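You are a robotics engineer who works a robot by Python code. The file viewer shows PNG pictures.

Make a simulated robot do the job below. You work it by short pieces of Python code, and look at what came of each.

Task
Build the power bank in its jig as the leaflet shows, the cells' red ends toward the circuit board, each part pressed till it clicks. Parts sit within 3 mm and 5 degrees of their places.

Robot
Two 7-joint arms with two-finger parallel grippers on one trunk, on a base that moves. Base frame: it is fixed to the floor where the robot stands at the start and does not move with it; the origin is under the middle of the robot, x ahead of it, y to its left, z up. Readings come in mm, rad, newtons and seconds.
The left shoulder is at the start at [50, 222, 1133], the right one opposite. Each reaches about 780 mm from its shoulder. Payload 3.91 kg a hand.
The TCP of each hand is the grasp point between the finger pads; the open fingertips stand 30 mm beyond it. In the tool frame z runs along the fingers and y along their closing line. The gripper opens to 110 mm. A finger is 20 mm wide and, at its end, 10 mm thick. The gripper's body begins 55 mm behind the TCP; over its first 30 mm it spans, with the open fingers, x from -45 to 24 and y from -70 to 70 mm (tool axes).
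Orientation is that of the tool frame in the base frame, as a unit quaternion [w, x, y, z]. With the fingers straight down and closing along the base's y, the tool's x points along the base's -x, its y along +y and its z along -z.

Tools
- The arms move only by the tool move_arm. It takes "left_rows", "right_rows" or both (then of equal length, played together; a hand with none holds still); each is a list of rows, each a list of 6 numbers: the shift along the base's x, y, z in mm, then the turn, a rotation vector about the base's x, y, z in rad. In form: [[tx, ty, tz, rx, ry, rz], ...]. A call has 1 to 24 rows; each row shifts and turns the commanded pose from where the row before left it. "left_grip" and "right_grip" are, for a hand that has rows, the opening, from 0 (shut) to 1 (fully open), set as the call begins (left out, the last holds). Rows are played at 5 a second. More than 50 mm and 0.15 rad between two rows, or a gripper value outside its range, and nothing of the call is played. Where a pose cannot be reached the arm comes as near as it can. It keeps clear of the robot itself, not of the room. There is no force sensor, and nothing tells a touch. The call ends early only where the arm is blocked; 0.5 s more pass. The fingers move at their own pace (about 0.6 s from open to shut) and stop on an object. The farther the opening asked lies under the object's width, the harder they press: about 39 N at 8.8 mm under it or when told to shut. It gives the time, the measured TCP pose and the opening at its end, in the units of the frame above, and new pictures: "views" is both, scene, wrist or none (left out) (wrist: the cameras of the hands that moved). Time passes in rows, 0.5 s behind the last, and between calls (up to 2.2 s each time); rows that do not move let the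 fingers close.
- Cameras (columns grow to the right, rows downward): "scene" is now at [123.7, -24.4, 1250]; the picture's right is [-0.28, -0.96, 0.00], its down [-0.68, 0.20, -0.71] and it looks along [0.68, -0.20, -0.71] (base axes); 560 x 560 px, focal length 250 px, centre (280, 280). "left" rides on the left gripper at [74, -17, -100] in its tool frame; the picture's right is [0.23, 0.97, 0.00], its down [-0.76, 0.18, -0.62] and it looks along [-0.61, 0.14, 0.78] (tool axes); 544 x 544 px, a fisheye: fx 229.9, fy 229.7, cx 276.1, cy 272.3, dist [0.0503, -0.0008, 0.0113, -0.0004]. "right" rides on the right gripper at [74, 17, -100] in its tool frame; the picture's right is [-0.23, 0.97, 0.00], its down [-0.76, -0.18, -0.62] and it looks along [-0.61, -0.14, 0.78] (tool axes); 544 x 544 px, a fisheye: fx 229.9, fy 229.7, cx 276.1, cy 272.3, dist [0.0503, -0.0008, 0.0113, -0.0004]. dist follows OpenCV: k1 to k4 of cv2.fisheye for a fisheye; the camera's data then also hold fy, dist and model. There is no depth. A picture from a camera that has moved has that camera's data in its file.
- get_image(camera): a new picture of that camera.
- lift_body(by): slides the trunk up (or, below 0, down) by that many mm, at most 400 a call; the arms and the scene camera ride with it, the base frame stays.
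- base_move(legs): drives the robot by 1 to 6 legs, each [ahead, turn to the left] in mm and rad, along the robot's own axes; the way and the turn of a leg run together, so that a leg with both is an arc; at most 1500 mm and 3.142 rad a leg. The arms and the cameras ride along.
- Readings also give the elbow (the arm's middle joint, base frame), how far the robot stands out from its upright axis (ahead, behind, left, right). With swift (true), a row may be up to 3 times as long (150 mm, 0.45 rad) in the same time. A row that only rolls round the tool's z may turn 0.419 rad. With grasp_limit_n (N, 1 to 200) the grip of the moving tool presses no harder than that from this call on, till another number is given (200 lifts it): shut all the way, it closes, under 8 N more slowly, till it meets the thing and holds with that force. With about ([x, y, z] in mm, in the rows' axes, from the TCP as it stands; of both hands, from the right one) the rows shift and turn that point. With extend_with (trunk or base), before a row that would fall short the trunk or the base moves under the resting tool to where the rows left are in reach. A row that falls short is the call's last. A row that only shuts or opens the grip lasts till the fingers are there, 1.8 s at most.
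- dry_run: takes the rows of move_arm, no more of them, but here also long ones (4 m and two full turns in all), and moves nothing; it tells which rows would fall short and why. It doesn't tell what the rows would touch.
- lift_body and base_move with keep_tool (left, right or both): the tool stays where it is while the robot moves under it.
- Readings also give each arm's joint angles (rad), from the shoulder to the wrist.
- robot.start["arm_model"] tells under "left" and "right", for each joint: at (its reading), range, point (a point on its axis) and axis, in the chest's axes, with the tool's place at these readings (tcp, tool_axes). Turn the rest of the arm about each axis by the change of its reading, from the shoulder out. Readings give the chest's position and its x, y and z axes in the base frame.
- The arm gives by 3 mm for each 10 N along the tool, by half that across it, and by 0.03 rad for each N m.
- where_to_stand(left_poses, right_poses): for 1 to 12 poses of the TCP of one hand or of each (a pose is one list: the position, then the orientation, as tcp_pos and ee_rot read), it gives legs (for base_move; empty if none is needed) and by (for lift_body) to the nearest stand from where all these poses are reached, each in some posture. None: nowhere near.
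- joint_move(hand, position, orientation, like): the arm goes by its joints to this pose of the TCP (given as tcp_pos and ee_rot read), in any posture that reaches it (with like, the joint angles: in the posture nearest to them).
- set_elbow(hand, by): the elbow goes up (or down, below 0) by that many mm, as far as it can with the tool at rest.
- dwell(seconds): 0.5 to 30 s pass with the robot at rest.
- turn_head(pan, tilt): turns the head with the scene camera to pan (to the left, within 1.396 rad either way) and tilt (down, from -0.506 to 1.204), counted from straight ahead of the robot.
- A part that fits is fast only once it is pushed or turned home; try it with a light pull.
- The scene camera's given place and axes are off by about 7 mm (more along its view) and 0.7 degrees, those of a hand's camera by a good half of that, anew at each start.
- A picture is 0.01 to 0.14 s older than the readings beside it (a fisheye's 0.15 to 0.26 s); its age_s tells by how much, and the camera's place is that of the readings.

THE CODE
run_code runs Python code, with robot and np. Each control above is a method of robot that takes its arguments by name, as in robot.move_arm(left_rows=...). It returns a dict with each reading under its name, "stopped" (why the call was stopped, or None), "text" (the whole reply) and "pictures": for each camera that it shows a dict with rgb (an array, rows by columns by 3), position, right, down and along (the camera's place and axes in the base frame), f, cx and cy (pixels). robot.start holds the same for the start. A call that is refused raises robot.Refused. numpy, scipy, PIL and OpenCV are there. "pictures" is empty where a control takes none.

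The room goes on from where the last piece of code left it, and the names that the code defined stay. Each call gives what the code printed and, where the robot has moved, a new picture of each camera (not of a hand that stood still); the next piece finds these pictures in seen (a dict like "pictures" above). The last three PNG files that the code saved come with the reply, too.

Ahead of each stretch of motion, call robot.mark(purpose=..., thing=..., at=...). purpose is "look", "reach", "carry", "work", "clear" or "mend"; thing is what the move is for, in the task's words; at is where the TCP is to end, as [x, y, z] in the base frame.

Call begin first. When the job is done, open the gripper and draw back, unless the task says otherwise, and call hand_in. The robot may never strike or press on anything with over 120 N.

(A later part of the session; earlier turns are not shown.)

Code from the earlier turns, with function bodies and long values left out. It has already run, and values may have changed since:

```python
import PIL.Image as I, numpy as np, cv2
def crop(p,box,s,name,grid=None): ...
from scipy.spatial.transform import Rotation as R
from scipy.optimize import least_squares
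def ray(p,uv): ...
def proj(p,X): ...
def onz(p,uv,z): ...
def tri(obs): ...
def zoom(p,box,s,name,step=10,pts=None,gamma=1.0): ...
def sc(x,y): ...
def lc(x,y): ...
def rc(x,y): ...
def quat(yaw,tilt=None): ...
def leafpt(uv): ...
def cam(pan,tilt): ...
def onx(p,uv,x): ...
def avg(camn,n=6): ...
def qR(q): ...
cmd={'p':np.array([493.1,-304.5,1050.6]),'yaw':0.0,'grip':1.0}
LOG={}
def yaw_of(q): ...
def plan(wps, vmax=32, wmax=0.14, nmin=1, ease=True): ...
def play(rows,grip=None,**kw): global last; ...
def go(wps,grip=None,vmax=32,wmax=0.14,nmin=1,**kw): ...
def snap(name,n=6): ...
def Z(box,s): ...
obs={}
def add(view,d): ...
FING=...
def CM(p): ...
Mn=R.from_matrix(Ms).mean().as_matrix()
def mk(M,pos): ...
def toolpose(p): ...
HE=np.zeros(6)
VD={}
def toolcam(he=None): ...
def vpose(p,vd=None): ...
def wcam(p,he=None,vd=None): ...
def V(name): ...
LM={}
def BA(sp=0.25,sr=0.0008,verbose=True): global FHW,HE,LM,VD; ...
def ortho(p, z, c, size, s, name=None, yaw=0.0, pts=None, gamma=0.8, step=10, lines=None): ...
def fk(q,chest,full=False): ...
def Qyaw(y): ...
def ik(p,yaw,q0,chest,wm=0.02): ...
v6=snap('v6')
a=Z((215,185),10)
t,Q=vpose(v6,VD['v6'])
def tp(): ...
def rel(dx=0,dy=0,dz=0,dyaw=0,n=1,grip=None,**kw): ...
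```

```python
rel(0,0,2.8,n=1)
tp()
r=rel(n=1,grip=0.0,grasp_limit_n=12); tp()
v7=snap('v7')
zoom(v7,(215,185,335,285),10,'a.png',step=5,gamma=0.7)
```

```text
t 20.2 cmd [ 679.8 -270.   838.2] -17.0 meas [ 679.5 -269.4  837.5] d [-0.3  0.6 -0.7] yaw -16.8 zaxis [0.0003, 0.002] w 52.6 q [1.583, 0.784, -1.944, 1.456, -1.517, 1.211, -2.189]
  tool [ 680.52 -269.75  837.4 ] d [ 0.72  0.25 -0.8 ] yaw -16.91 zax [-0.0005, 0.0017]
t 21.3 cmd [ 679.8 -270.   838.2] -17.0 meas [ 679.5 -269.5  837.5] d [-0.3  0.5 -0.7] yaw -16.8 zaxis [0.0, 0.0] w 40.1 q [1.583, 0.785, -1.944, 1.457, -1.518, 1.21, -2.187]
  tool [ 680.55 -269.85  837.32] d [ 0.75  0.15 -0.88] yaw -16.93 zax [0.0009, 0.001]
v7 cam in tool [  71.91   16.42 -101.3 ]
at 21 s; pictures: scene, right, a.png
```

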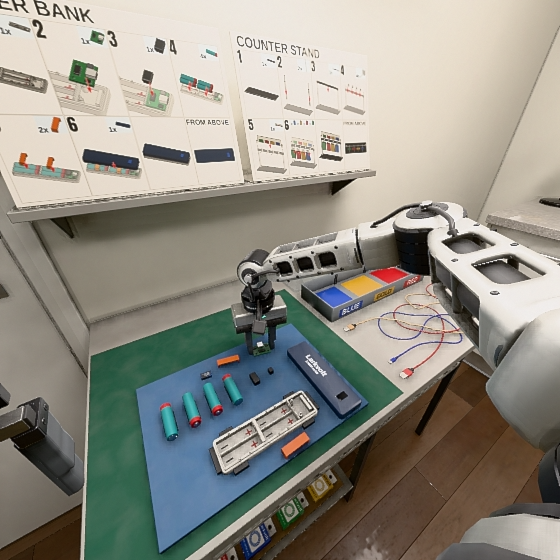

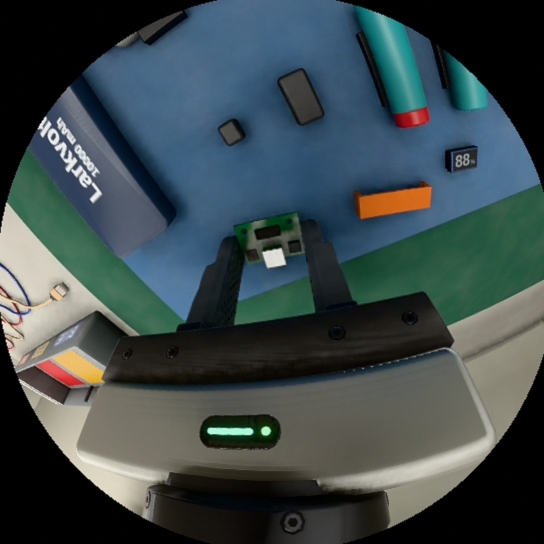

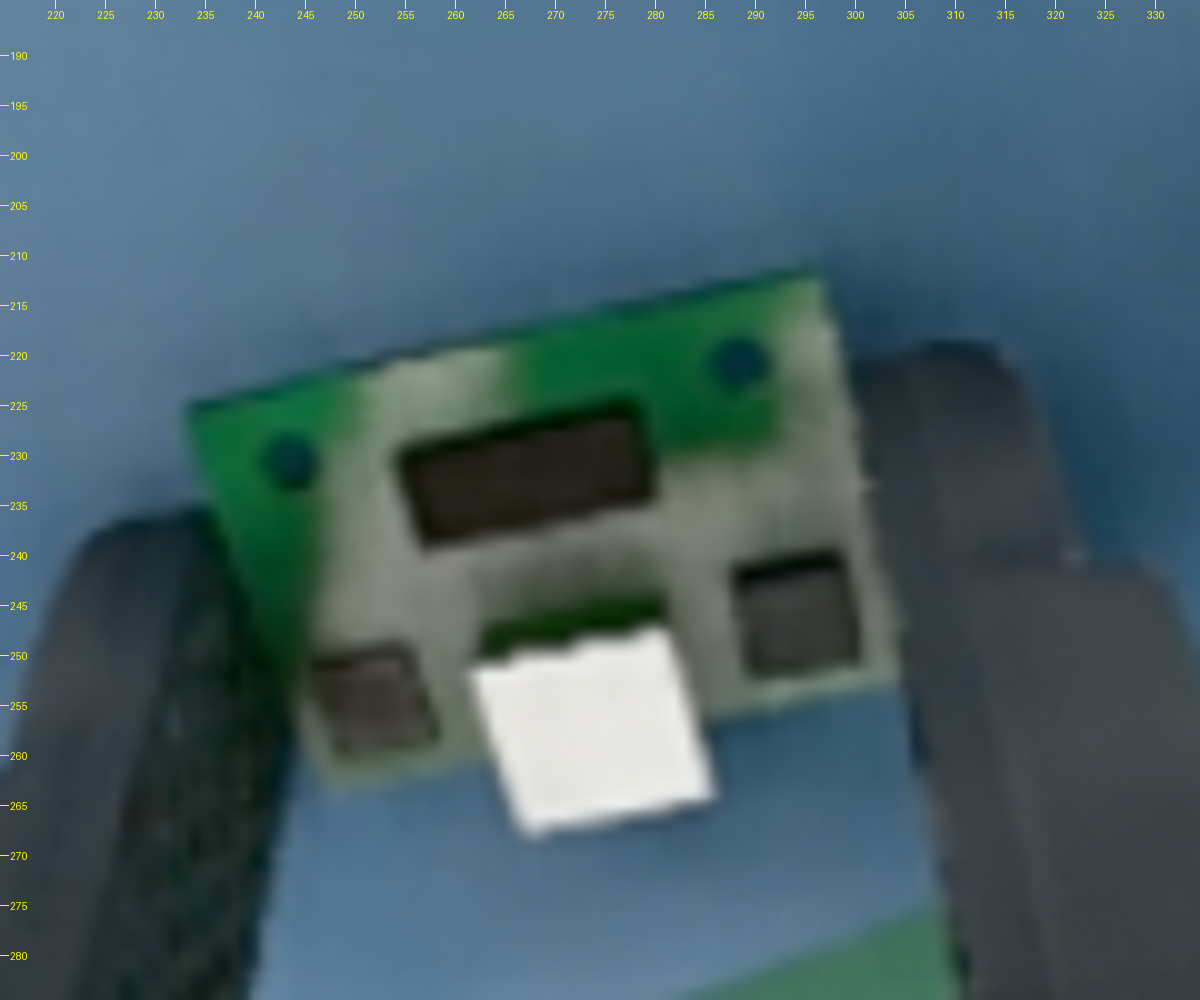

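```python
robot.mark(purpose="carry",thing="circuit board",at=[512.6,-251.3,850])
Y=np.radians(-93.6)
go([[679.8,-270,862,np.radians(-17)],[650,-267,882,np.radians(-30)],[530,-253,882,np.radians(-88)],[512.6,-251.3,866,Y]],vmax=24)
v8=snap('v8'); tp()
zoom(v8,(195,130,345,285),7,'a.png',gamma=0.8)
```

```text
t 24.3 cmd [ 512.6 -251.3  866. ] -93.6 meas [ 512.  -250.5  866.6] d [-0.6  0.8  0.6] yaw -93.4 zaxis [-0.0014, 0.0015] w 40.6 q [1.71, 1.148, -2.025, 2.234, -1.73, 1.279, -0.414]
v8 cam in tool [  73.31   17.34 -100.82]
  tool [ 513.   -250.41  866.03] d [0.4  0.89 0.03] yaw -93.5 zax [0.0002, -0.0005]
at 24 s; pictures: scene, right, a.png
```

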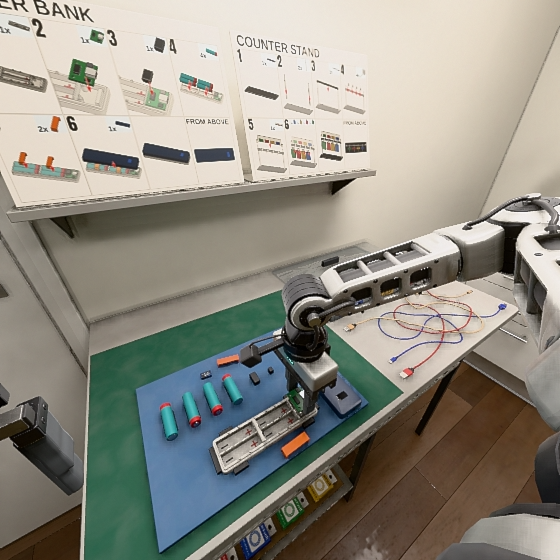

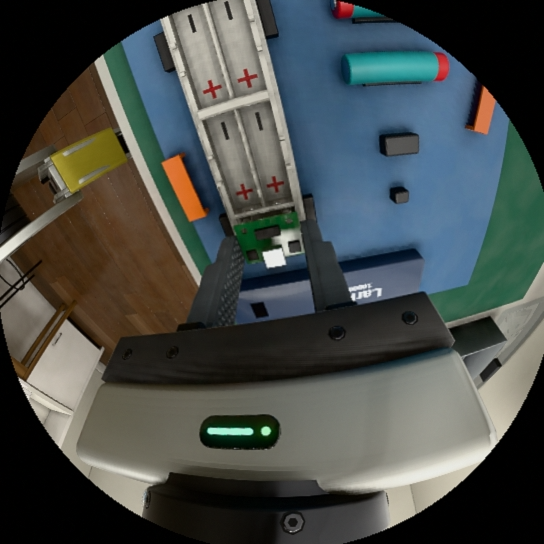

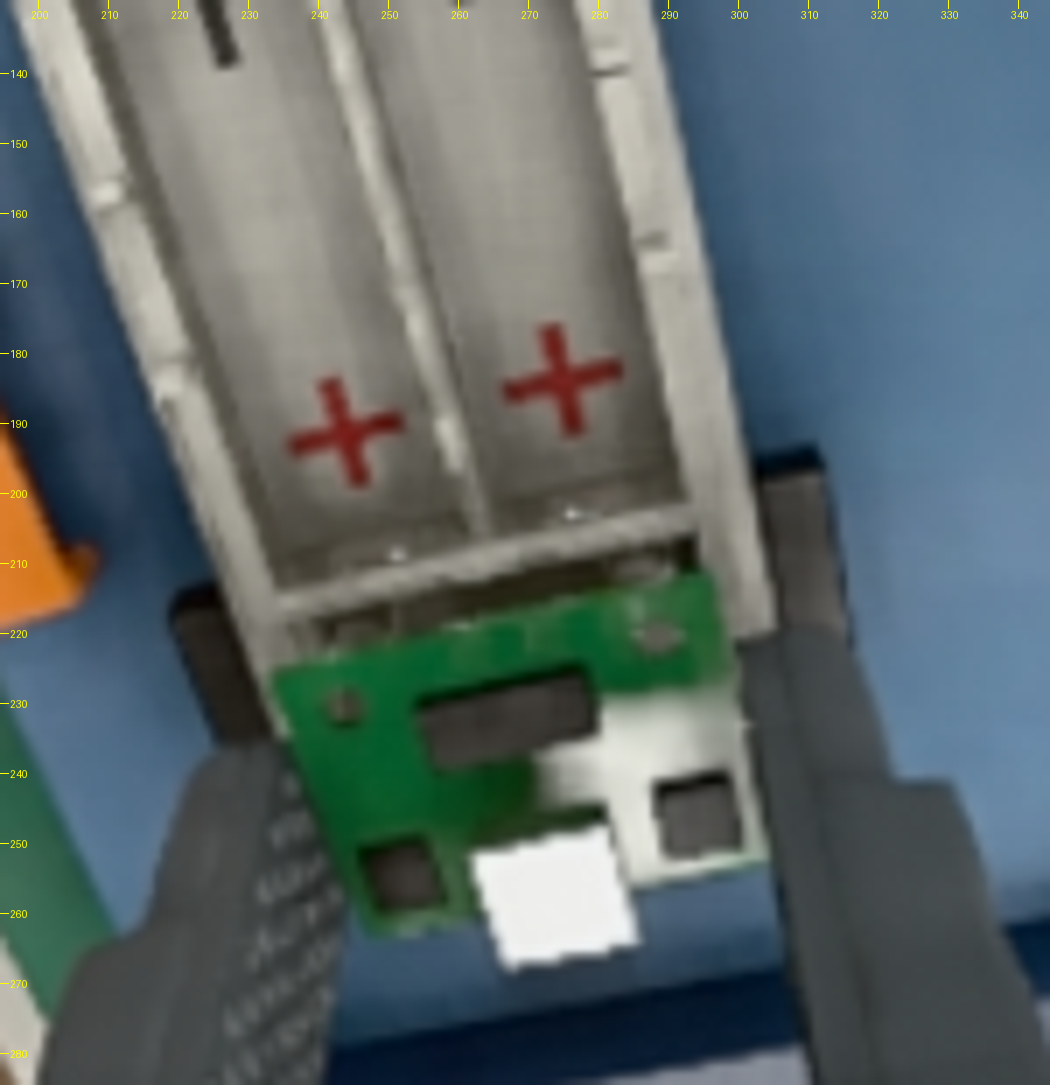

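```python
def markuv(view,X,kind):
    p=V(view); c=np.array(X,float)
    for it in range(3):
        sz=(17,17) if kind=='p' else (9,19); s=6
        o=ortho(p,c[2],c,sz,s,yaw=np.radians(-3.6))
        if kind=='p': w=(o[...,0]-o[...,1])/(o[...,0]+o[...,1]+1); w=np.clip(w-0.12,0,None)
        else:
            g=o.mean(-1); bg=np.percentile(g,70); w=np.clip((bg-g)/bg-0.3,0,None)
        if w.sum()<1: return None
        ii,jj=np.indices(w.shape); da=sz[0]/2-((ii*w).sum()/w.sum()+.5)/s; db=sz[1]/2-((jj*w).sum()/w.sum()+.5)/s
        cs,sn=np.cos(np.radians(-3.6)),np.sin(np.radians(-3.6)); c=c+np.array([da*cs-db*sn,da*sn+db*cs,0])
    return proj(p,c)[0]
MK={'pA':(503.5,-221,807),'pB':(526,-222.6,807),'pC':(508.2,-149,807),'pD':(530.6,-150.5,807),'mA':(506.3,-177.2,807),'mB':(528.8,-178.7,807),'mC':(511,-105,807),'mD':(533.4,-106.5,807)}
for v,ks in (('v1',MK),('v2',MK),('v3',['pA','pB','pD','mB']),('v5',['pB','mB']),('v8',MK)):
    for k in ks:
        uv=markuv(v,MK[k],k[0]); old=obs[k].get(v)
        print(v,k,uv,None if old is None else (uv-old).round(2)); obs[k][v]=uv
zoom(v8,(145,0,305,140),8,'a.png')
zoom(v8,(210,185,325,275),11,'b.png',step=5)
zoom(v8,(330,0,510,215),5.5,'c.png')
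```

```text
v1 pA [329.69 161.24] [0.19 0.18]
v1 pB [330.64 175.67] [-0.08  0.17]
v1 pC [375.72 157.39] [-0.23  0.11]
v1 pD [375.79 171.61] [-0.04  0.11]
v1 mA [358.89 158.56] [0.39 0.06]
v1 mB [358.95 172.89] [0.56 0.06]
v1 mC [401.99 156.21] [ 0.16 -0.07]
v1 mD [401.56 170.09] [0.51 0.03]
v2 pA [286.02 138.79] [-0.15  0.29]
v2 pB [290.19 165.62] [0.03 0.01]
v2 pC [374.65 130.35] [-0.08  0.08]
v2 pD [375.05 156.9 ] [-0.    0.18]
v2 mA [342.09 132.23] [0.81 0.06]
v2 mB [343.6  159.18] [ 0.44 -0.09]
v2 mC [422.38 129.98] [0.55 0.04]
v2 mD [420.67 155.34] [0.28 0.06]
v3 pA [293.09  14.31] [ 0.13 -0.1 ]
v3 pB [298.79  47.38] [ 0.2  -0.03]
v3 pD [404.84  45.13] [0.43 0.17]
v3 mB [365.81  43.58] [0.31 0.08]
v5 pB [230.48  30.12] [0.11 0.12]
v5 mB [275.97   8.09] [ 0.35 -0.16]
v8 pA [244.   191.52] None
v8 pB [274.92 184.05] None
v8 pC [211.61  88.76] None
v8 pD [247.05  77.74] None
v8 mA [224.48 129.84] None
v8 mB [258.56 120.42] None
v8 mC [186.53   2.04] None
code34:9: RuntimeWarning: divide by zero encountered in divide
  g=o.mean(-1); bg=np.percentile(g,70); w=np.clip((bg-g)/bg-0.3,0,None)
code34:9: RuntimeWarning: invalid value encountered in divide
  g=o.mean(-1); bg=np.percentile(g,70); w=np.clip((bg-g)/bg-0.3,0,None)
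v8 mD [nan nan] None
at 24 s; pictures: a.png, b.png, c.png
```

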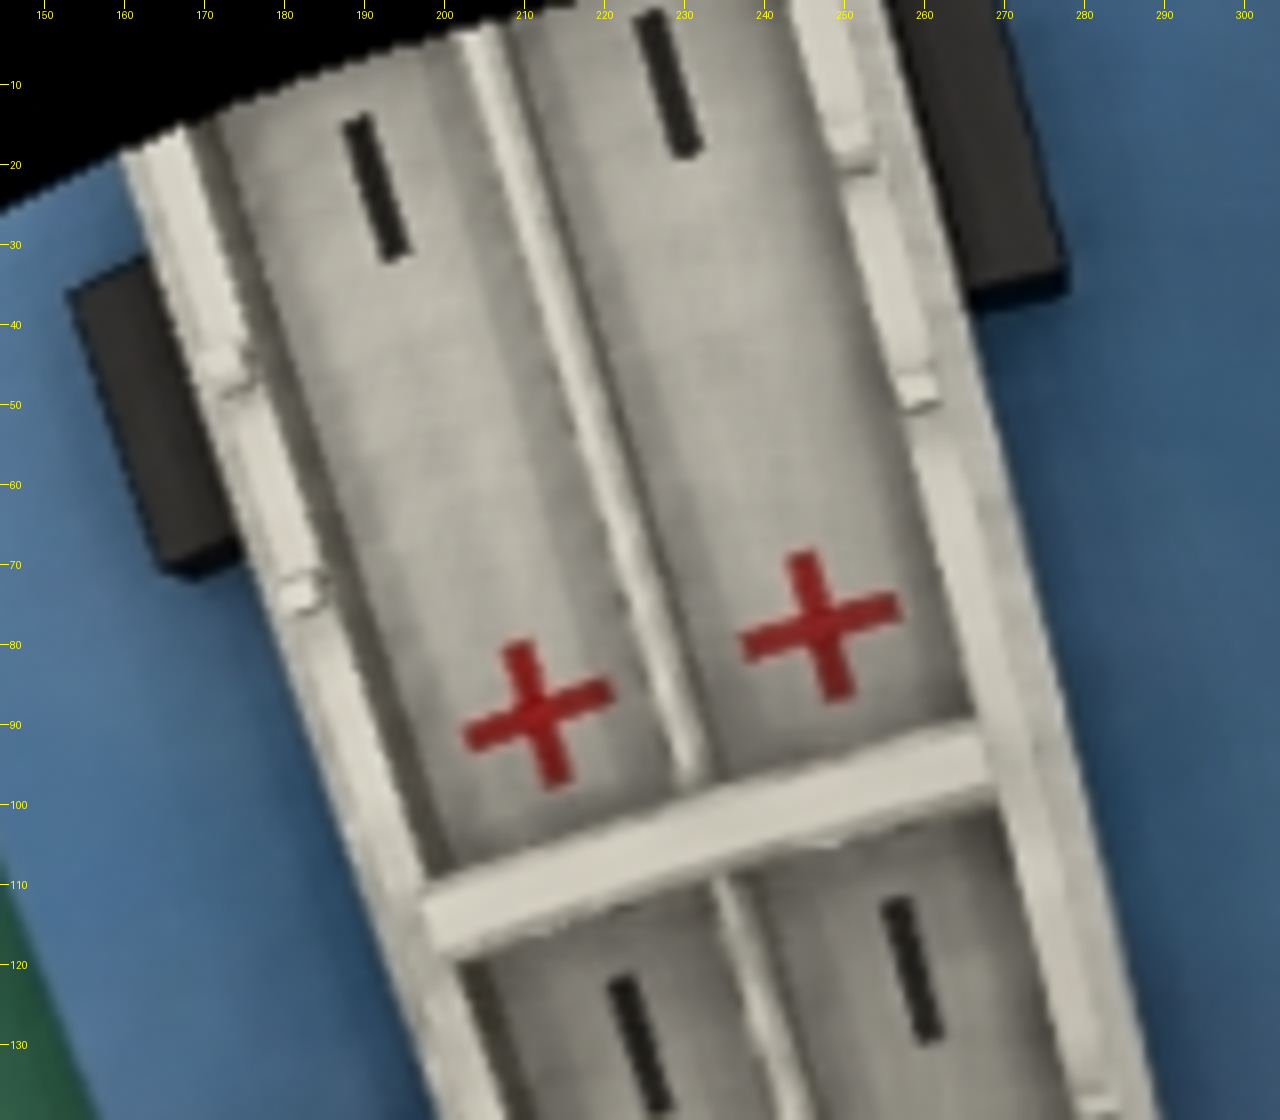

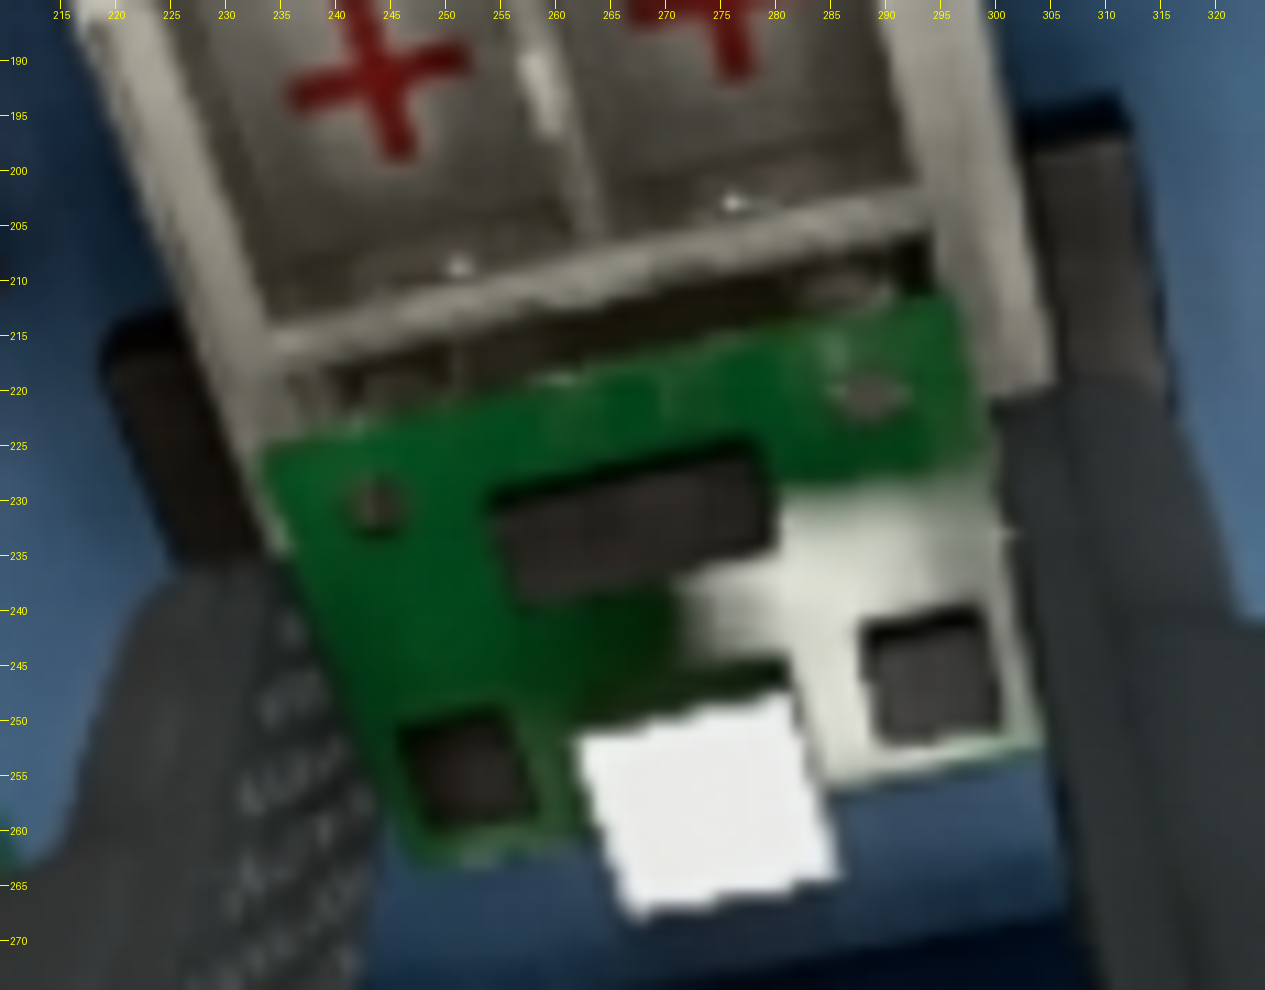

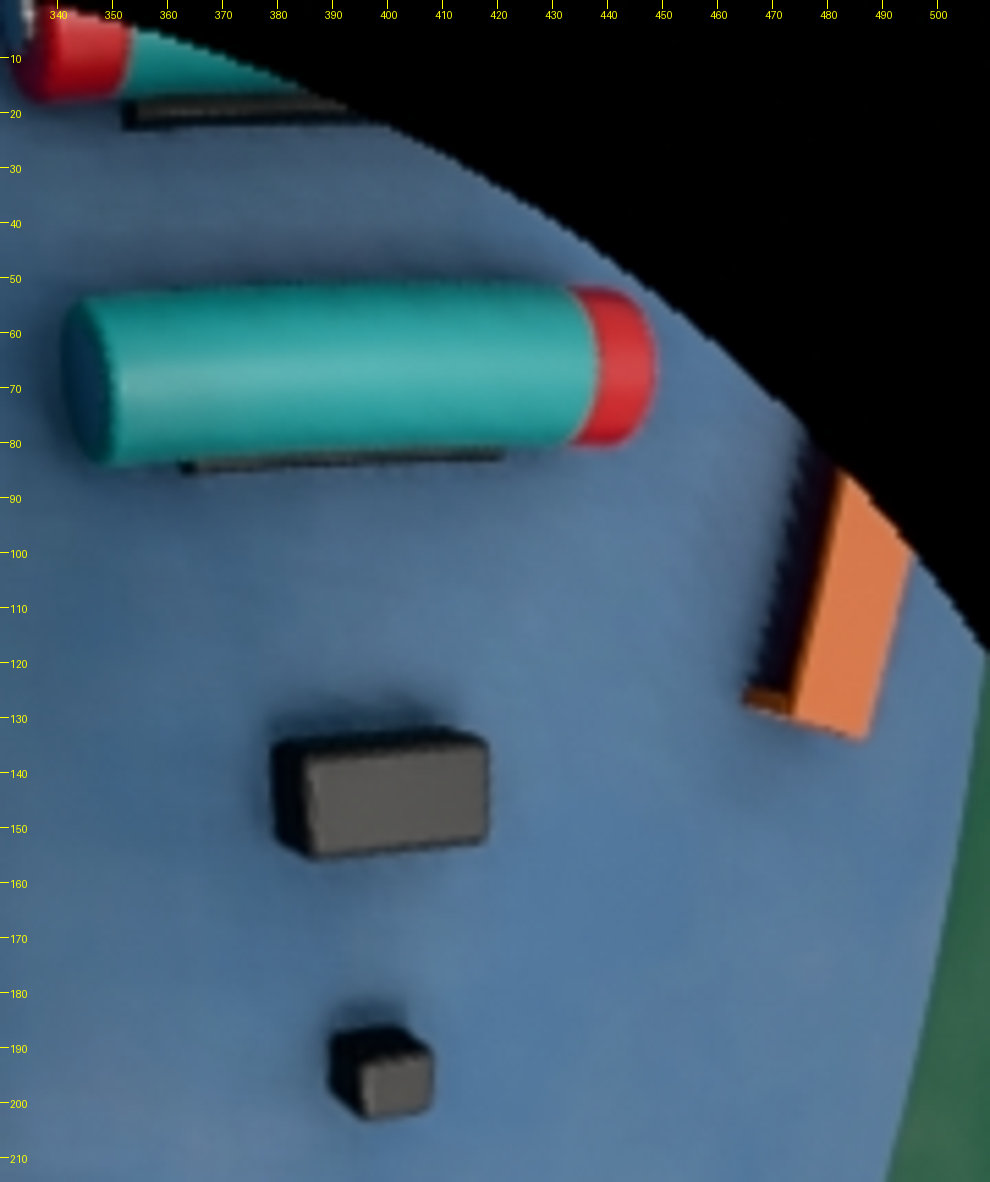

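```python
a=Z((145,0),8);b=Z((210,185),11);c=Z((330,0),5.5);b2=Z((325,95),9);a2=Z((205,100),9);g=Z((200,10),5.5)
obs['mC']['v8']=np.array(a(376,188)); obs['mD']['v8']=np.array(a(668,85))
add('v8',dict(sm=c(398,1087),bg=c(398,801),j2=b(1130,136),j4=a(68,291),j5=a(161,566),j6=a(1068,266),dA=a(421,895),dB=a(976,722),n1=a(226,362),n2=a(299,592),n3=a(851,148),n4=a(918,386)))
add('v2',dict(j4=b2(917,66),j5=b2(681,57),j6=b2(665,793),dA=b2(377,229),n1=b2(815,196),n2=b2(640,201),n3=b2(793,692),n4=b2(630,698)))
del obs['dB']
tn=np.array([72.85,16.6,-101.25])
def toolpose0(p):
    Q=CM(p).T@Mn
    return np.array(p['position'])-Q@tn,Q
def toolpose(p):
    t,Q=toolpose0(p)
    if 'tcp' in p:
        ts=[t,p['tcp']]; Qs=[Q,qR(p['q'])]
        if p.get('free'): ts.append(p['cmd']); Qs.append(Qyaw(p['cyaw']))
        return np.mean(ts,0),R.from_matrix(Qs).mean().as_matrix()
    return t,Q
for v in ('v5','v8'): LOG[v]['free']=True
VD.clear()
BA(sp=0.45,sr=0.0015)
```

```text
HE [-0.1   3.65  3.75] [-0.35 -0.15  0.34] sd [0.39 0.4  0.34] [0.13 0.14 0.12] hw 9.25
v1 rms 0.27 vd [0.25 0.15 0.2 ] [ 0.01 -0.08  0.01] []
v2 rms 0.21 vd [-0.13 -0.71  0.06] [-0.02 -0.02 -0.01] [('sm', [-0.1, 1.0])]
v3 rms 0.19 vd [-1.35 -0.62 -0.09] [-0.01  0.02 -0.03] [('sm', [-1.0, 0.0])]
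v4 rms 0.14 vd [-0.24  0.33  0.15] [0.   0.03 0.2 ] []
v5 rms 0.17 vd [-0.09  0.38 -0.24] [ 0.02 -0.01 -0.02] []
v6 rms 0.23 vd [ 0.25 -0.64 -0.02] [-0.    0.    0.01] []
v8 rms 0.13 vd [ 1.24  1.18 -0.08] [ 0.04  0.   -0.03] []
fing [[-0.1, 0.0], [-0.0, 0.0], [0.1, -0.1], [0.1, 0.7], [0.1, -0.1], [0.3, -0.3], [-0.7, 0.2], [-0.3, 0.3], [0.6, -0.2]]
pA [ 502.7  -221.67  808.06] [0.43 0.47 0.83]
pB [ 524.96 -223.12  807.62] [0.42 0.45 0.81]
pC [ 507.31 -150.13  808.56] [0.51 0.61 1.16]
pD [ 529.64 -151.48  808.56] [0.5  0.58 1.04]
mA [ 505.58 -177.43  808.64] [0.47 0.53 1.07]
mB [ 527.82 -179.02  807.88] [0.45 0.5  0.87]
mC [ 510.19 -106.61  809.28] [0.58 0.83 1.33]
mD [ 532.31 -108.15  809.4 ] [0.58 0.86 1.45]
pegA [ 497.78 -240.92  821.91] [0.46 0.48 0.98]
pegB [ 526.9  -242.84  821.88] [0.44 0.45 1.13]
l1 [ 494.83 -265.24  816.87] [0.43 0.47 0.86]
l2 [ 495.36 -260.37  816.84] [0.43 0.48 0.87]
l3 [ 527.21 -262.17  817.5 ] [0.39 0.45 0.85]
l4 [ 527.08 -267.3   817.44] [0.39 0.45 0.85]
hA [ 664.82 -280.89  806.93] [0.57 0.51 1.04]
hB [ 673.39 -253.29  806.43] [0.66 0.45 1.19]
bA [ 658.26 -285.01  807.18] [0.54 0.53 1.06]
bB [ 670.74 -246.01  806.07] [0.7  0.44 1.3 ]
bC [ 699.5  -254.9   807.15] [0.98 0.5  1.53]
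bD [ 688.42 -294.53  805.69] [0.78 0.65 1.31]
uA [ 681.74 -278.01  810.76] [0.7  0.52 1.14]
uB [ 685.2  -265.08  811.43] [0.73 0.49 1.22]
uC [ 698.03 -268.77  812.46] [0.82 0.51 1.17]
uD [ 694.31 -281.71  812.2 ] [0.76 0.55 1.11]
k1 [ 682.94 -286.47  807.09] [0.67 0.55 1.1 ]
k2 [ 690.28 -258.39  809.5 ] [0.76 0.48 1.16]
sock [ 673.16 -268.33  808.61] [0.75 0.49 1.17]
j1 [ 545.96 -261.02  810.94] [0.4  0.44 0.82]
j2 [ 547.48 -238.01  811.06] [0.4  0.42 0.73]
j3 [ 529.5  -282.57  811.03] [0.42 0.48 0.86]
inA [ 490.03 -267.87  816.56] [0.46 0.5  0.96]
inB [ 531.38 -270.45  816.51] [0.4  0.45 0.8 ]
sm [ 612.01 -251.99  815.08] [0.42 0.43 0.87]
bg [ 614.18 -214.3   814.94] [0.44 0.41 0.8 ]
j4 [ 486.73 -103.89  812.32] [0.62 0.89 1.36]
j5 [ 485.15 -127.09  811.4 ] [0.58 0.74 1.25]
j6 [ 554.51 -131.56  811.32] [0.61 0.74 1.59]
dA [ 497.22 -161.12  821.42] [0.51 0.58 1.15]
n1 [ 497.49 -117.62  817.58] [0.58 0.82 1.41]
n2 [ 496.9  -136.59  820.17] [0.54 0.67 1.19]
n3 [ 542.67 -121.69  819.58] [0.59 0.81 1.58]
n4 [ 541.65 -139.17  819.22] [0.55 0.66 1.39]
at 24 s; pictures: none, as the robot has not moved
```

```python
a=Z((215,185),10)
tc=toolcam()
huv=[a(290,462),a(738,363)]; print(huv,[b(376,507),b(868,393)])
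for z in (28.4,30,31.5):
    H=onz(tc,huv,z); print(z,H.round(2).tolist(),'mid',H.mean(0),'sp',np.linalg.norm(H[0]-H[1]).round(2))
    C=onz(tc,[a(185,412),a(822,271)],z); print('   corners',C.round(2).tolist(),np.linalg.norm(C[0]-C[1]).round(2))
t,Q=vpose(v8,VD['v8'])
for k in ('pegA','pegB','pA','pB','pC','pD','inA','inB','l1','l3'): print(k,Q.T@(LM[k]-t))
print(t,np.degrees(np.arctan2(-Q[0,1],Q[1,1])),Q[:,2].round(4).tolist())
```

```text
[(243.5, 230.7), (288.3, 220.8)] [(243.6818181818182, 230.5909090909091), (288.4090909090909, 220.22727272727272)]
28.4 [[11.66, -14.24, 28.4], [11.69, 14.09, 28.4]] mid [11.68 -0.08 28.4 ] sp 28.33
   corners [[16.65, -19.48, 28.4], [16.52, 20.17, 28.4]] 39.65
30 [[10.88, -14.68, 30.0], [10.92, 14.01, 30.0]] mid [10.9  -0.34 30.  ] sp 28.69
   corners [[15.93, -19.98, 30.0], [15.8, 20.17, 30.0]] 40.15
31.5 [[10.16, -15.09, 31.5], [10.19, 13.93, 31.5]] mid [10.17 -0.58 31.5 ] sp 29.02
   corners [[15.26, -20.46, 31.5], [15.13, 20.16, 31.5]] 40.62
pegA [  7.54 -16.41  44.32]
pegB [ 7.42 12.77 44.33]
pA [ 27.04 -12.67  58.19]
pB [26.96  9.64 58.62]
pC [ 98.73 -12.47  57.76]
pD [98.76  9.9  57.75]
inA [-19.83 -22.48  49.64]
inB [-19.87  18.95  49.67]
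l1 [-16.91 -17.85  49.33]
l3 [-11.86  14.28  48.69]
[ 513.71 -249.51  866.21] -93.52666616195961 [-0.0005, 0.0011, -1.0]
at 24 s; pictures: none, as the robot has not moved
```

```python
def BA(sp=0.6,sr=0.0015,verbose=True):
    global HE,VD,LM,FP
    names=[k for k,o in obs.items() if len(o)>=2]; views=sorted({v for k in names for v in obs[k]})
    X0=np.array([LM[k] if k in LM else tri([(V(v),uv) for v,uv in obs[k].items()])[0] for k in names])
    x0=np.r_[HE,9.2,0.3,29,np.concatenate([VD.get(v,np.zeros(6)) for v in views]),X0.ravel()]; n0=9
    idx={v:([i for i,k in enumerate(names) if v in obs[k]]) for v in views}
    uvs={v:np.array([obs[names[i]][v] for i in idx[v]]) for v in views}
    base={v:toolpose(LOG[v]) for v in views}; ni={k:i for i,k in enumerate(names)}
    def res(x,parts=False):
        he=x[:6];hw,dl,fz=x[6:9];vd=x[n0:n0+6*len(views)].reshape(-1,6);X=x[n0+6*len(views):].reshape(-1,3)
        out={}; tc=toolcam(he); ex=[]
        for n,v in enumerate(views):
            t=base[v][0]+vd[n,:3]; Q=R.from_rotvec(vd[n,3:]).as_matrix()@base[v][1]
            out[v]=proj(tc,(X[idx[v]]-t)@Q)-uvs[v]
            if v=='v6': ex+=[(((X[ni[k]]-t)@Q)[2]-28.4)/0.3 for k in('hA','hB','bA','bB')]
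        out['f']=proj(tc,[[sx*hw,sy*(w/2+dl),fz] for w,sx,sy,uv in FING])-np.array([uv for *_,uv in FING])
        if parts: return out
        fl=[X[ni[k],2] for k in MK]; ex+=list((np.array(fl)-np.mean(fl))/0.15)
        ex+=[(X[ni['sm'],2]-X[ni['bg'],2])/0.3,(X[ni['pegA'],2]-X[ni['pegB'],2])/0.1]
        jz=[X[ni[k],2] for k in ('j1','j2','j3','j4','j5','j6')]; ex+=list((np.array(jz)-np.mean(jz))/0.2)
        lz=[X[ni[k],2] for k in ('l1','l2','l3','l4')]; ex+=list((np.array(lz)-np.mean(lz))/0.2)
        return np.concatenate([o.ravel()/0.3 for o in out.values()]+[he[:3]/4,he[3:]/0.007,(vd[:,:3]/sp).ravel(),(vd[:,3:]/sr).ravel(),[dl/0.7,(fz-29.5)/1.5],ex])
    s=least_squares(res,x0,loss='soft_l1',x_scale='jac'); x=s.x
    HE=x[:6];FP=x[6:9];VD.update({v:x[n0+6*n:n0+6+6*n] for n,v in enumerate(views)}); X=x[n0+6*len(views):].reshape(-1,3); LM.update(dict(zip(names,X)))
    sd=np.sqrt(np.diag(np.linalg.inv(s.jac.T@s.jac)))
    print('HE',HE[:3],np.degrees(HE[3:]),'sd',sd[:3],np.degrees(sd[3:6]),'finger',FP)
    o=res(x,True)
    for v in views: print(v,'rms',np.sqrt((o[v]**2).mean()).round(2),'vd',VD[v][:3],np.degrees(VD[v][3:]),'-cmd',base[v][0]+VD[v][:3]-LOG[v]['cmd'],[(names[i],e.round(1).tolist()) for i,e in zip(idx[v],o[v]) if np.abs(e).max()>0.8])
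    print('fing',o['f'].round(1).tolist())
    if verbose: print({k:X[n].round(1).tolist() for n,k in enumerate(names)})
BA()
tc=toolcam(); H=onz(tc,huv,28.4); print('holes',H,np.linalg.norm(H[0]-H[1]))
t,Q=vpose(v8,VD['v8']); G=np.array([Q.T@(LM[k]-t) for k in('pegA','pegB')]); print('pegs',G,np.linalg.norm(G[0]-G[1]))
dd=Q@np.r_[(G.mean(0)-H.mean(0))[:2],0]; print('move',dd)
```

```text
HE [1.11 4.24 1.13] [-0.26 -0.2   0.4 ] sd [0.52 0.43 0.76] [0.13 0.14 0.12] finger [ 9.38  0.8  29.29]
v1 rms 0.28 vd [0.29 0.63 0.31] [ 0.01 -0.06  0.04] -cmd [-0.    0.06  0.26] [('pegB', [0.8, 0.8])]
v2 rms 0.21 vd [ 0.04 -0.51 -0.01] [-0.01 -0.04  0.01] -cmd [-0.36 -0.87  0.86] [('sm', [-0.1, 0.9])]
v3 rms 0.2 vd [-1.16 -0.51 -0.04] [-0.01  0.03 -0.03] -cmd [-1.6  -0.74 -0.02] [('sm', [-1.0, 0.0])]
v4 rms 0.13 vd [-0.18  0.14  0.22] [-0.01  0.03  0.21] -cmd [-2.85 -0.72  3.18] []
v5 rms 0.18 vd [-0.07  0.32 -0.25] [ 0.01 -0.   -0.02] -cmd [ 0.26 -0.09 -0.78] []
v6 rms 0.22 vd [ 0.43 -1.01 -0.12] [-0.01  0.    0.01] -cmd [-0.81 -0.3  -1.02] [('uA', [0.1, -0.8])]
v8 rms 0.12 vd [ 0.12  0.65 -0.09] [ 0.03  0.02 -0.08] -cmd [-0.02  1.27  0.2 ] []
fing [[0.0, -0.0], [0.1, -0.1], [0.0, -0.1], [0.0, 0.6], [-0.3, 0.0], [-0.0, -0.3], [-0.2, 0.1], [0.3, 0.2], [0.1, -0.1]]
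{'pA': [501.9, -221.2, 810.6], 'pB': [524.2, -222.6, 810.6], 'pC': [506.6, -149.5, 810.6], 'pD': [528.9, -150.9, 810.6], 'mA': [504.8, -176.9, 810.6], 'mB': [527.1, -178.6, 810.6], 'mC': [509.5, -105.5, 810.6], 'mD': [531.8, -107.0, 810.6], 'pegA': [496.9, -240.4, 824.6], 'pegB': [526.0, -242.3, 824.6], 'l1': [494.0, -264.7, 819.8], 'l2': [494.6, -259.8, 819.8], 'l3': [526.3, -261.7, 819.9], 'l4': [526.2, -266.8, 819.9], 'hA': [664.0, -280.6, 809.6], 'hB': [672.3, -252.9, 809.6], 'bA': [657.5, -284.8, 809.6], 'bB': [669.5, -245.6, 809.5], 'bC': [698.5, -254.6, 810.1], 'bD': [687.5, -294.2, 808.6], 'uA': [680.8, -277.7, 813.6], 'uB': [684.2, -264.7, 814.4], 'uC': [697.0, -268.4, 815.4], 'uD': [693.3, -281.4, 815.1], 'k1': [682.0, -286.1, 810.0], 'k2': [689.3, -258.1, 812.4], 'sock': [672.2, -268.0, 811.5], 'j1': [545.1, -260.5, 813.7], 'j2': [546.6, -237.6, 813.7], 'j3': [528.6, -282.1, 813.7], 'inA': [489.2, -267.3, 819.2], 'inB': [530.5, -270.0, 819.2], 'sm': [611.1, -251.6, 817.8], 'bg': [613.3, -213.9, 817.7], 'j4': [485.9, -102.8, 813.8], 'j5': [484.5, -126.4, 813.7], 'j6': [553.9, -131.1, 813.7], 'dA': [496.5, -160.5, 823.5], 'n1': [496.8, -116.8, 819.6], 'n2': [496.2, -135.8, 822.2], 'n3': [542.2, -120.9, 821.4], 'n4': [541.1, -138.5, 821.2]}
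holes [[ 11.45 -14.67  28.4 ]
 [ 11.48  14.28  28.4 ]] 28.943692226153207
pegs [[  8.61 -16.2   41.66]
 [  8.48  12.98  41.64]] 29.17888274195044
move [-1.59 -2.83 -0.  ]
at 24 s; pictures: none, as the robot has not moved
```

```python
def locate(name,ks=('pA','pB','pC','pD','mA','mB'),extra=None,thr=1.5):
    p=LOG[name]; VD[name]=VD.get(name,np.zeros(6)); base=toolpose(p); tc=toolcam()
    for it in range(2):
        o={}
        for k in ks:
            uv=markuv(name,LM[k],k[0])
            if uv is not None and np.isfinite(uv).all(): o[k]=uv
        if extra: o.update({k:np.array(u) for k,u in extra.items()})
        X=np.array([LM[k] for k in o]); U=np.array(list(o.values()))
        def res(vd):
            t=base[0]+vd[:3]; Q=R.from_rotvec(vd[3:]).as_matrix()@base[1]
            return np.r_[(proj(tc,(X-t)@Q)-U).ravel()/0.25,vd[:3]/0.8,vd[3:]/0.0015]
        s=least_squares(res,VD[name],loss='soft_l1',x_scale='jac'); VD[name]=s.x
    t,Q=vpose(p,VD[name]); e=(res(s.x)[:-6]*0.25).reshape(-1,2)
    print(name,'tool',t,'-cmd',t-p['cmd'],'yaw',np.degrees(np.arctan2(-Q[0,1],Q[1,1])).round(2),'tilt',Q[:2,2].round(4).tolist(),'res',{k:x.round(1).tolist() for k,x in zip(o,e)})
    return t,Q
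rel(-1.55,-2.75,-10,n=2)
v9=snap('v9'); v9['free']=True
t,Q=locate('v9')
G=np.array([Q.T@(LM[k]-t) for k in('pegA','pegB')]); print('pegs',G,'move',Q@np.r_[(G.mean(0)-H.mean(0))[:2],0])
zoom(v9,(210,185,325,275),11,'b.png',step=5,gamma=0.7,pts=proj(V('v9'),[LM['pegA'],LM['pegB']]))
```

```text
t 25.1 cmd [ 511.05 -254.05  856.  ] -93.6 meas [ 509.9 -255.8  856.4] d [-1.15 -1.75  0.4 ] yaw -93.4 zaxis [-0.0014, 0.0015] w 40.6 q [1.686, 1.155, -2.039, 2.227, -1.759, 1.258, -0.421]
v9 cam in tool [  73.78   18.52 -100.73]
v9 tool [ 511.18 -254.03  856.83] -cmd [0.13 0.02 0.83] yaw -93.49 tilt [-0.0004, 0.0008] res {'pA': [0.0, 0.0], 'pB': [0.1, -0.0], 'pC': [-0.1, 0.0], 'pD': [-0.1, -0.1], 'mA': [0.0, -0.2], 'mB': [0.1, 0.4]}
pegs [[ 12.72 -15.04  32.28]
 [ 12.55  14.14  32.27]] move [-0.18  1.18  0.  ]
at 25 s; pictures: scene, right, b.png
```

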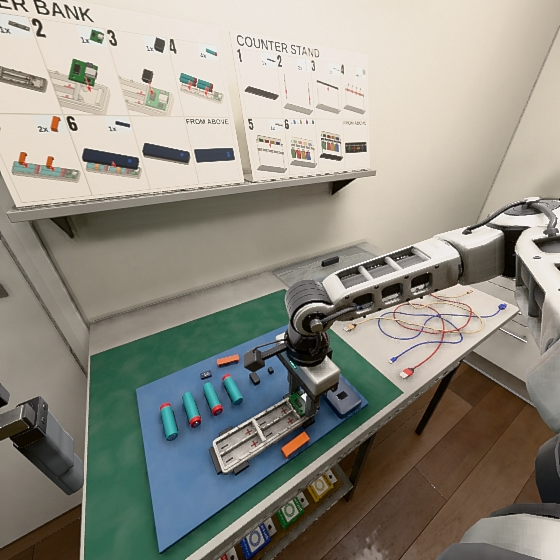

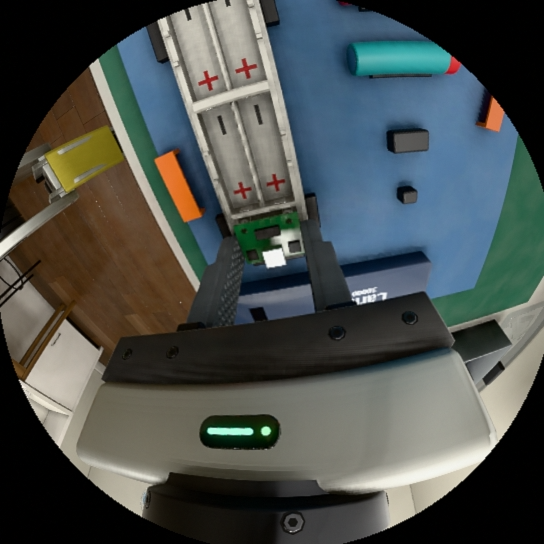

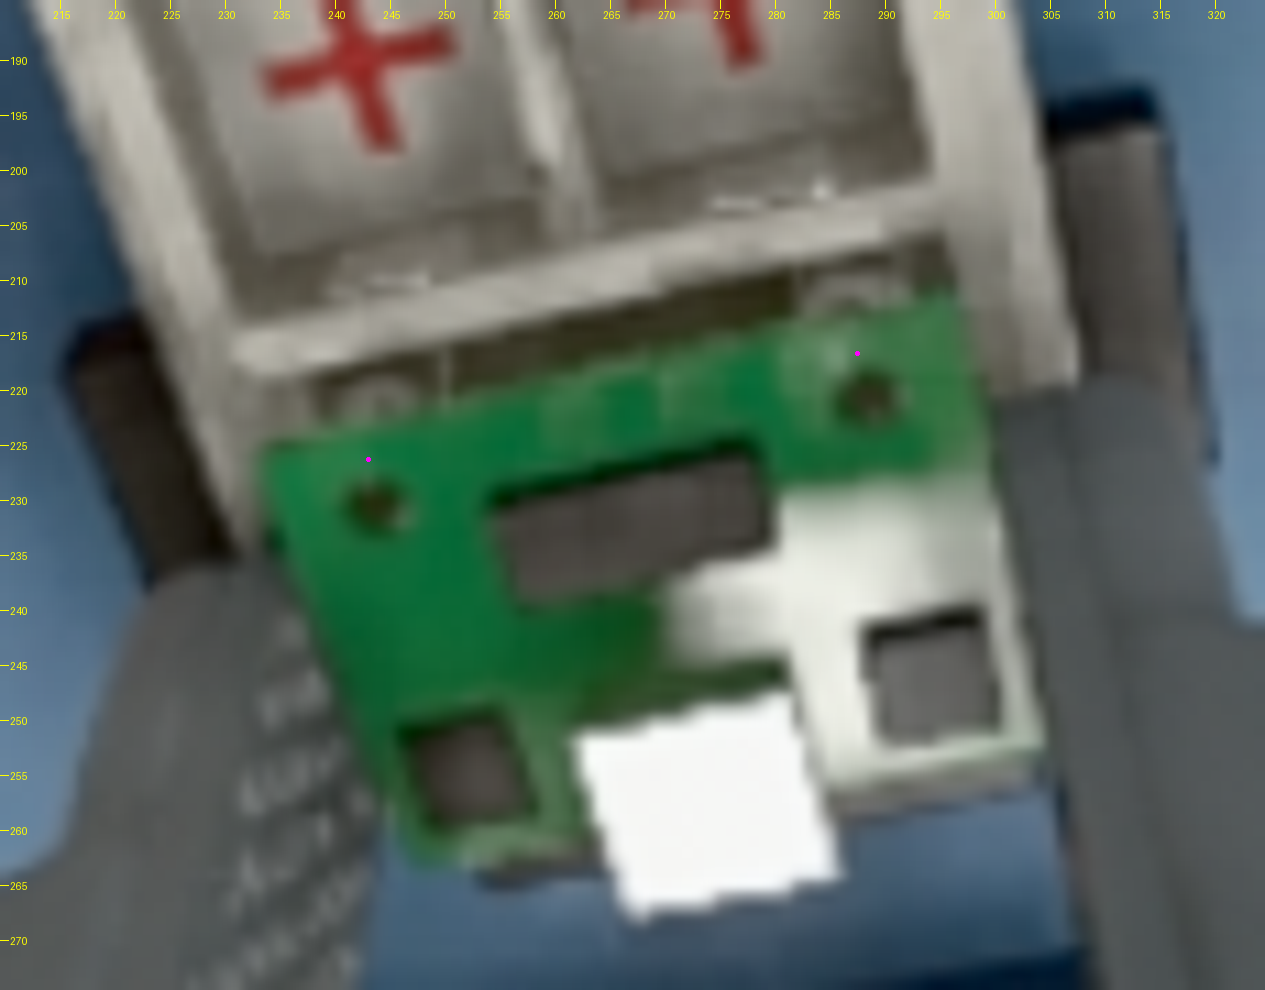

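```python
play([[-0.18,1.15,-0.8,0,0,0],[0,0,-1.5,0,0,0],[0,0,-2,0,0,0],[0,0,-2,0,0,0]])
v10=snap('v10')
t,Q=locate('v10')
zoom(v10,(210,185,325,275),11,'b.png',step=5,gamma=0.7,pts=proj(V('v10'),[LM['pegA'],LM['pegB']]))
```

```text
t 26.2 cmd [ 510.87 -252.9   849.7 ] -93.6 meas [ 511.1 -253.5  850.7] d [ 0.23 -0.6   1.  ] yaw -93.4 zaxis [-0.0014, 0.0015] w 40.6 q [1.669, 1.145, -2.042, 2.22, -1.775, 1.244, -0.412]
v10 cam in tool [  72.86   18.27 -100.93]
v10 tool [ 510.89 -252.9   851.89] -cmd [0.02 0.   2.19] yaw -93.5 tilt [-0.0001, 0.0009] res {'pA': [-0.1, 0.1], 'pB': [0.1, 0.0], 'pC': [0.0, 0.1], 'pD': [0.1, -0.1], 'mA': [-0.1, -0.4], 'mB': [-0.0, 0.3]}
at 26 s; pictures: scene, right, b.png
```

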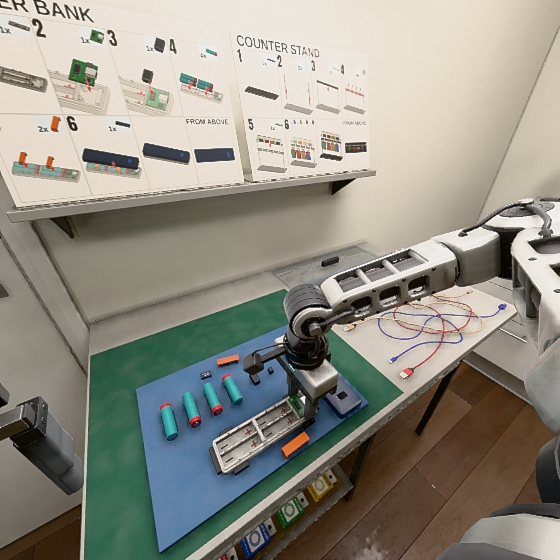

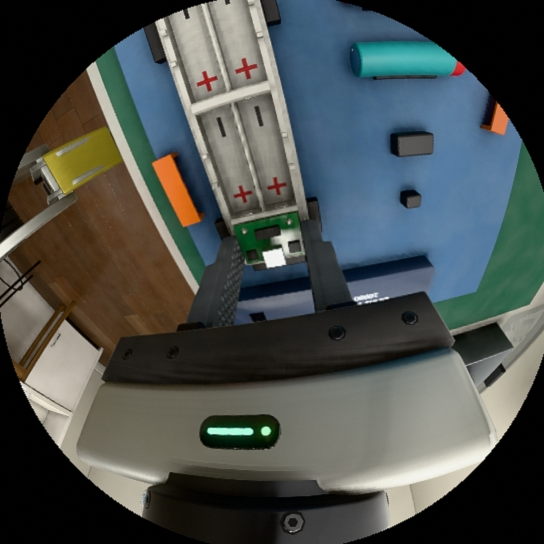

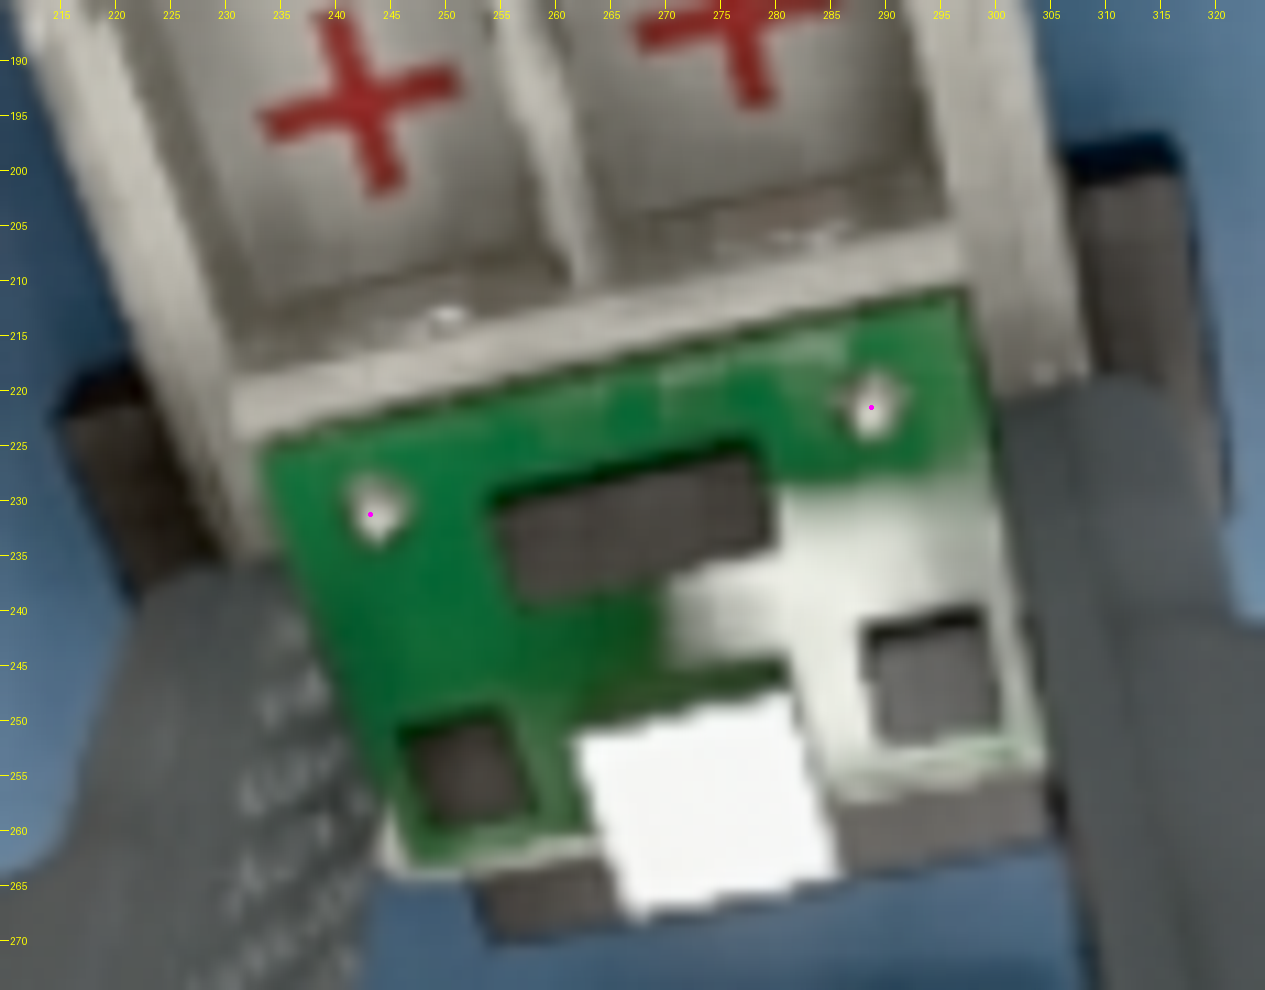

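```python
robot.mark(purpose="work",thing="circuit board",at=[510.9,-252.9,849.5])
rel(0,0,-4,n=3)
v11=snap('v11')
t,Q=locate('v11')
zoom(v11,(210,185,325,275),11,'b.png',step=5,gamma=0.7,pts=proj(V('v11'),[LM['pegA'],LM['pegB']]))
```

```text
t 26.9 cmd [ 510.87 -252.9   845.7 ] -93.6 meas [ 511.4 -253.7  850.3] d [ 0.53 -0.8   4.6 ] yaw -93.4 zaxis [-0.0014, 0.0015] w 40.4 q [1.665, 1.143, -2.04, 2.215, -1.775, 1.243, -0.417]
v11 cam in tool [  72.95   18.16 -100.93]
v11 tool [ 511.26 -252.69  850.27] -cmd [0.39 0.21 4.57] yaw -93.5 tilt [-0.0, 0.0009] res {'pA': [-0.1, 0.1], 'pB': [-0.1, -0.0], 'pC': [-0.0, -0.0], 'pD': [0.1, 0.0], 'mA': [-0.0, -0.4], 'mB': [0.0, 0.2]}
at 27 s; pictures: scene, b.png
```

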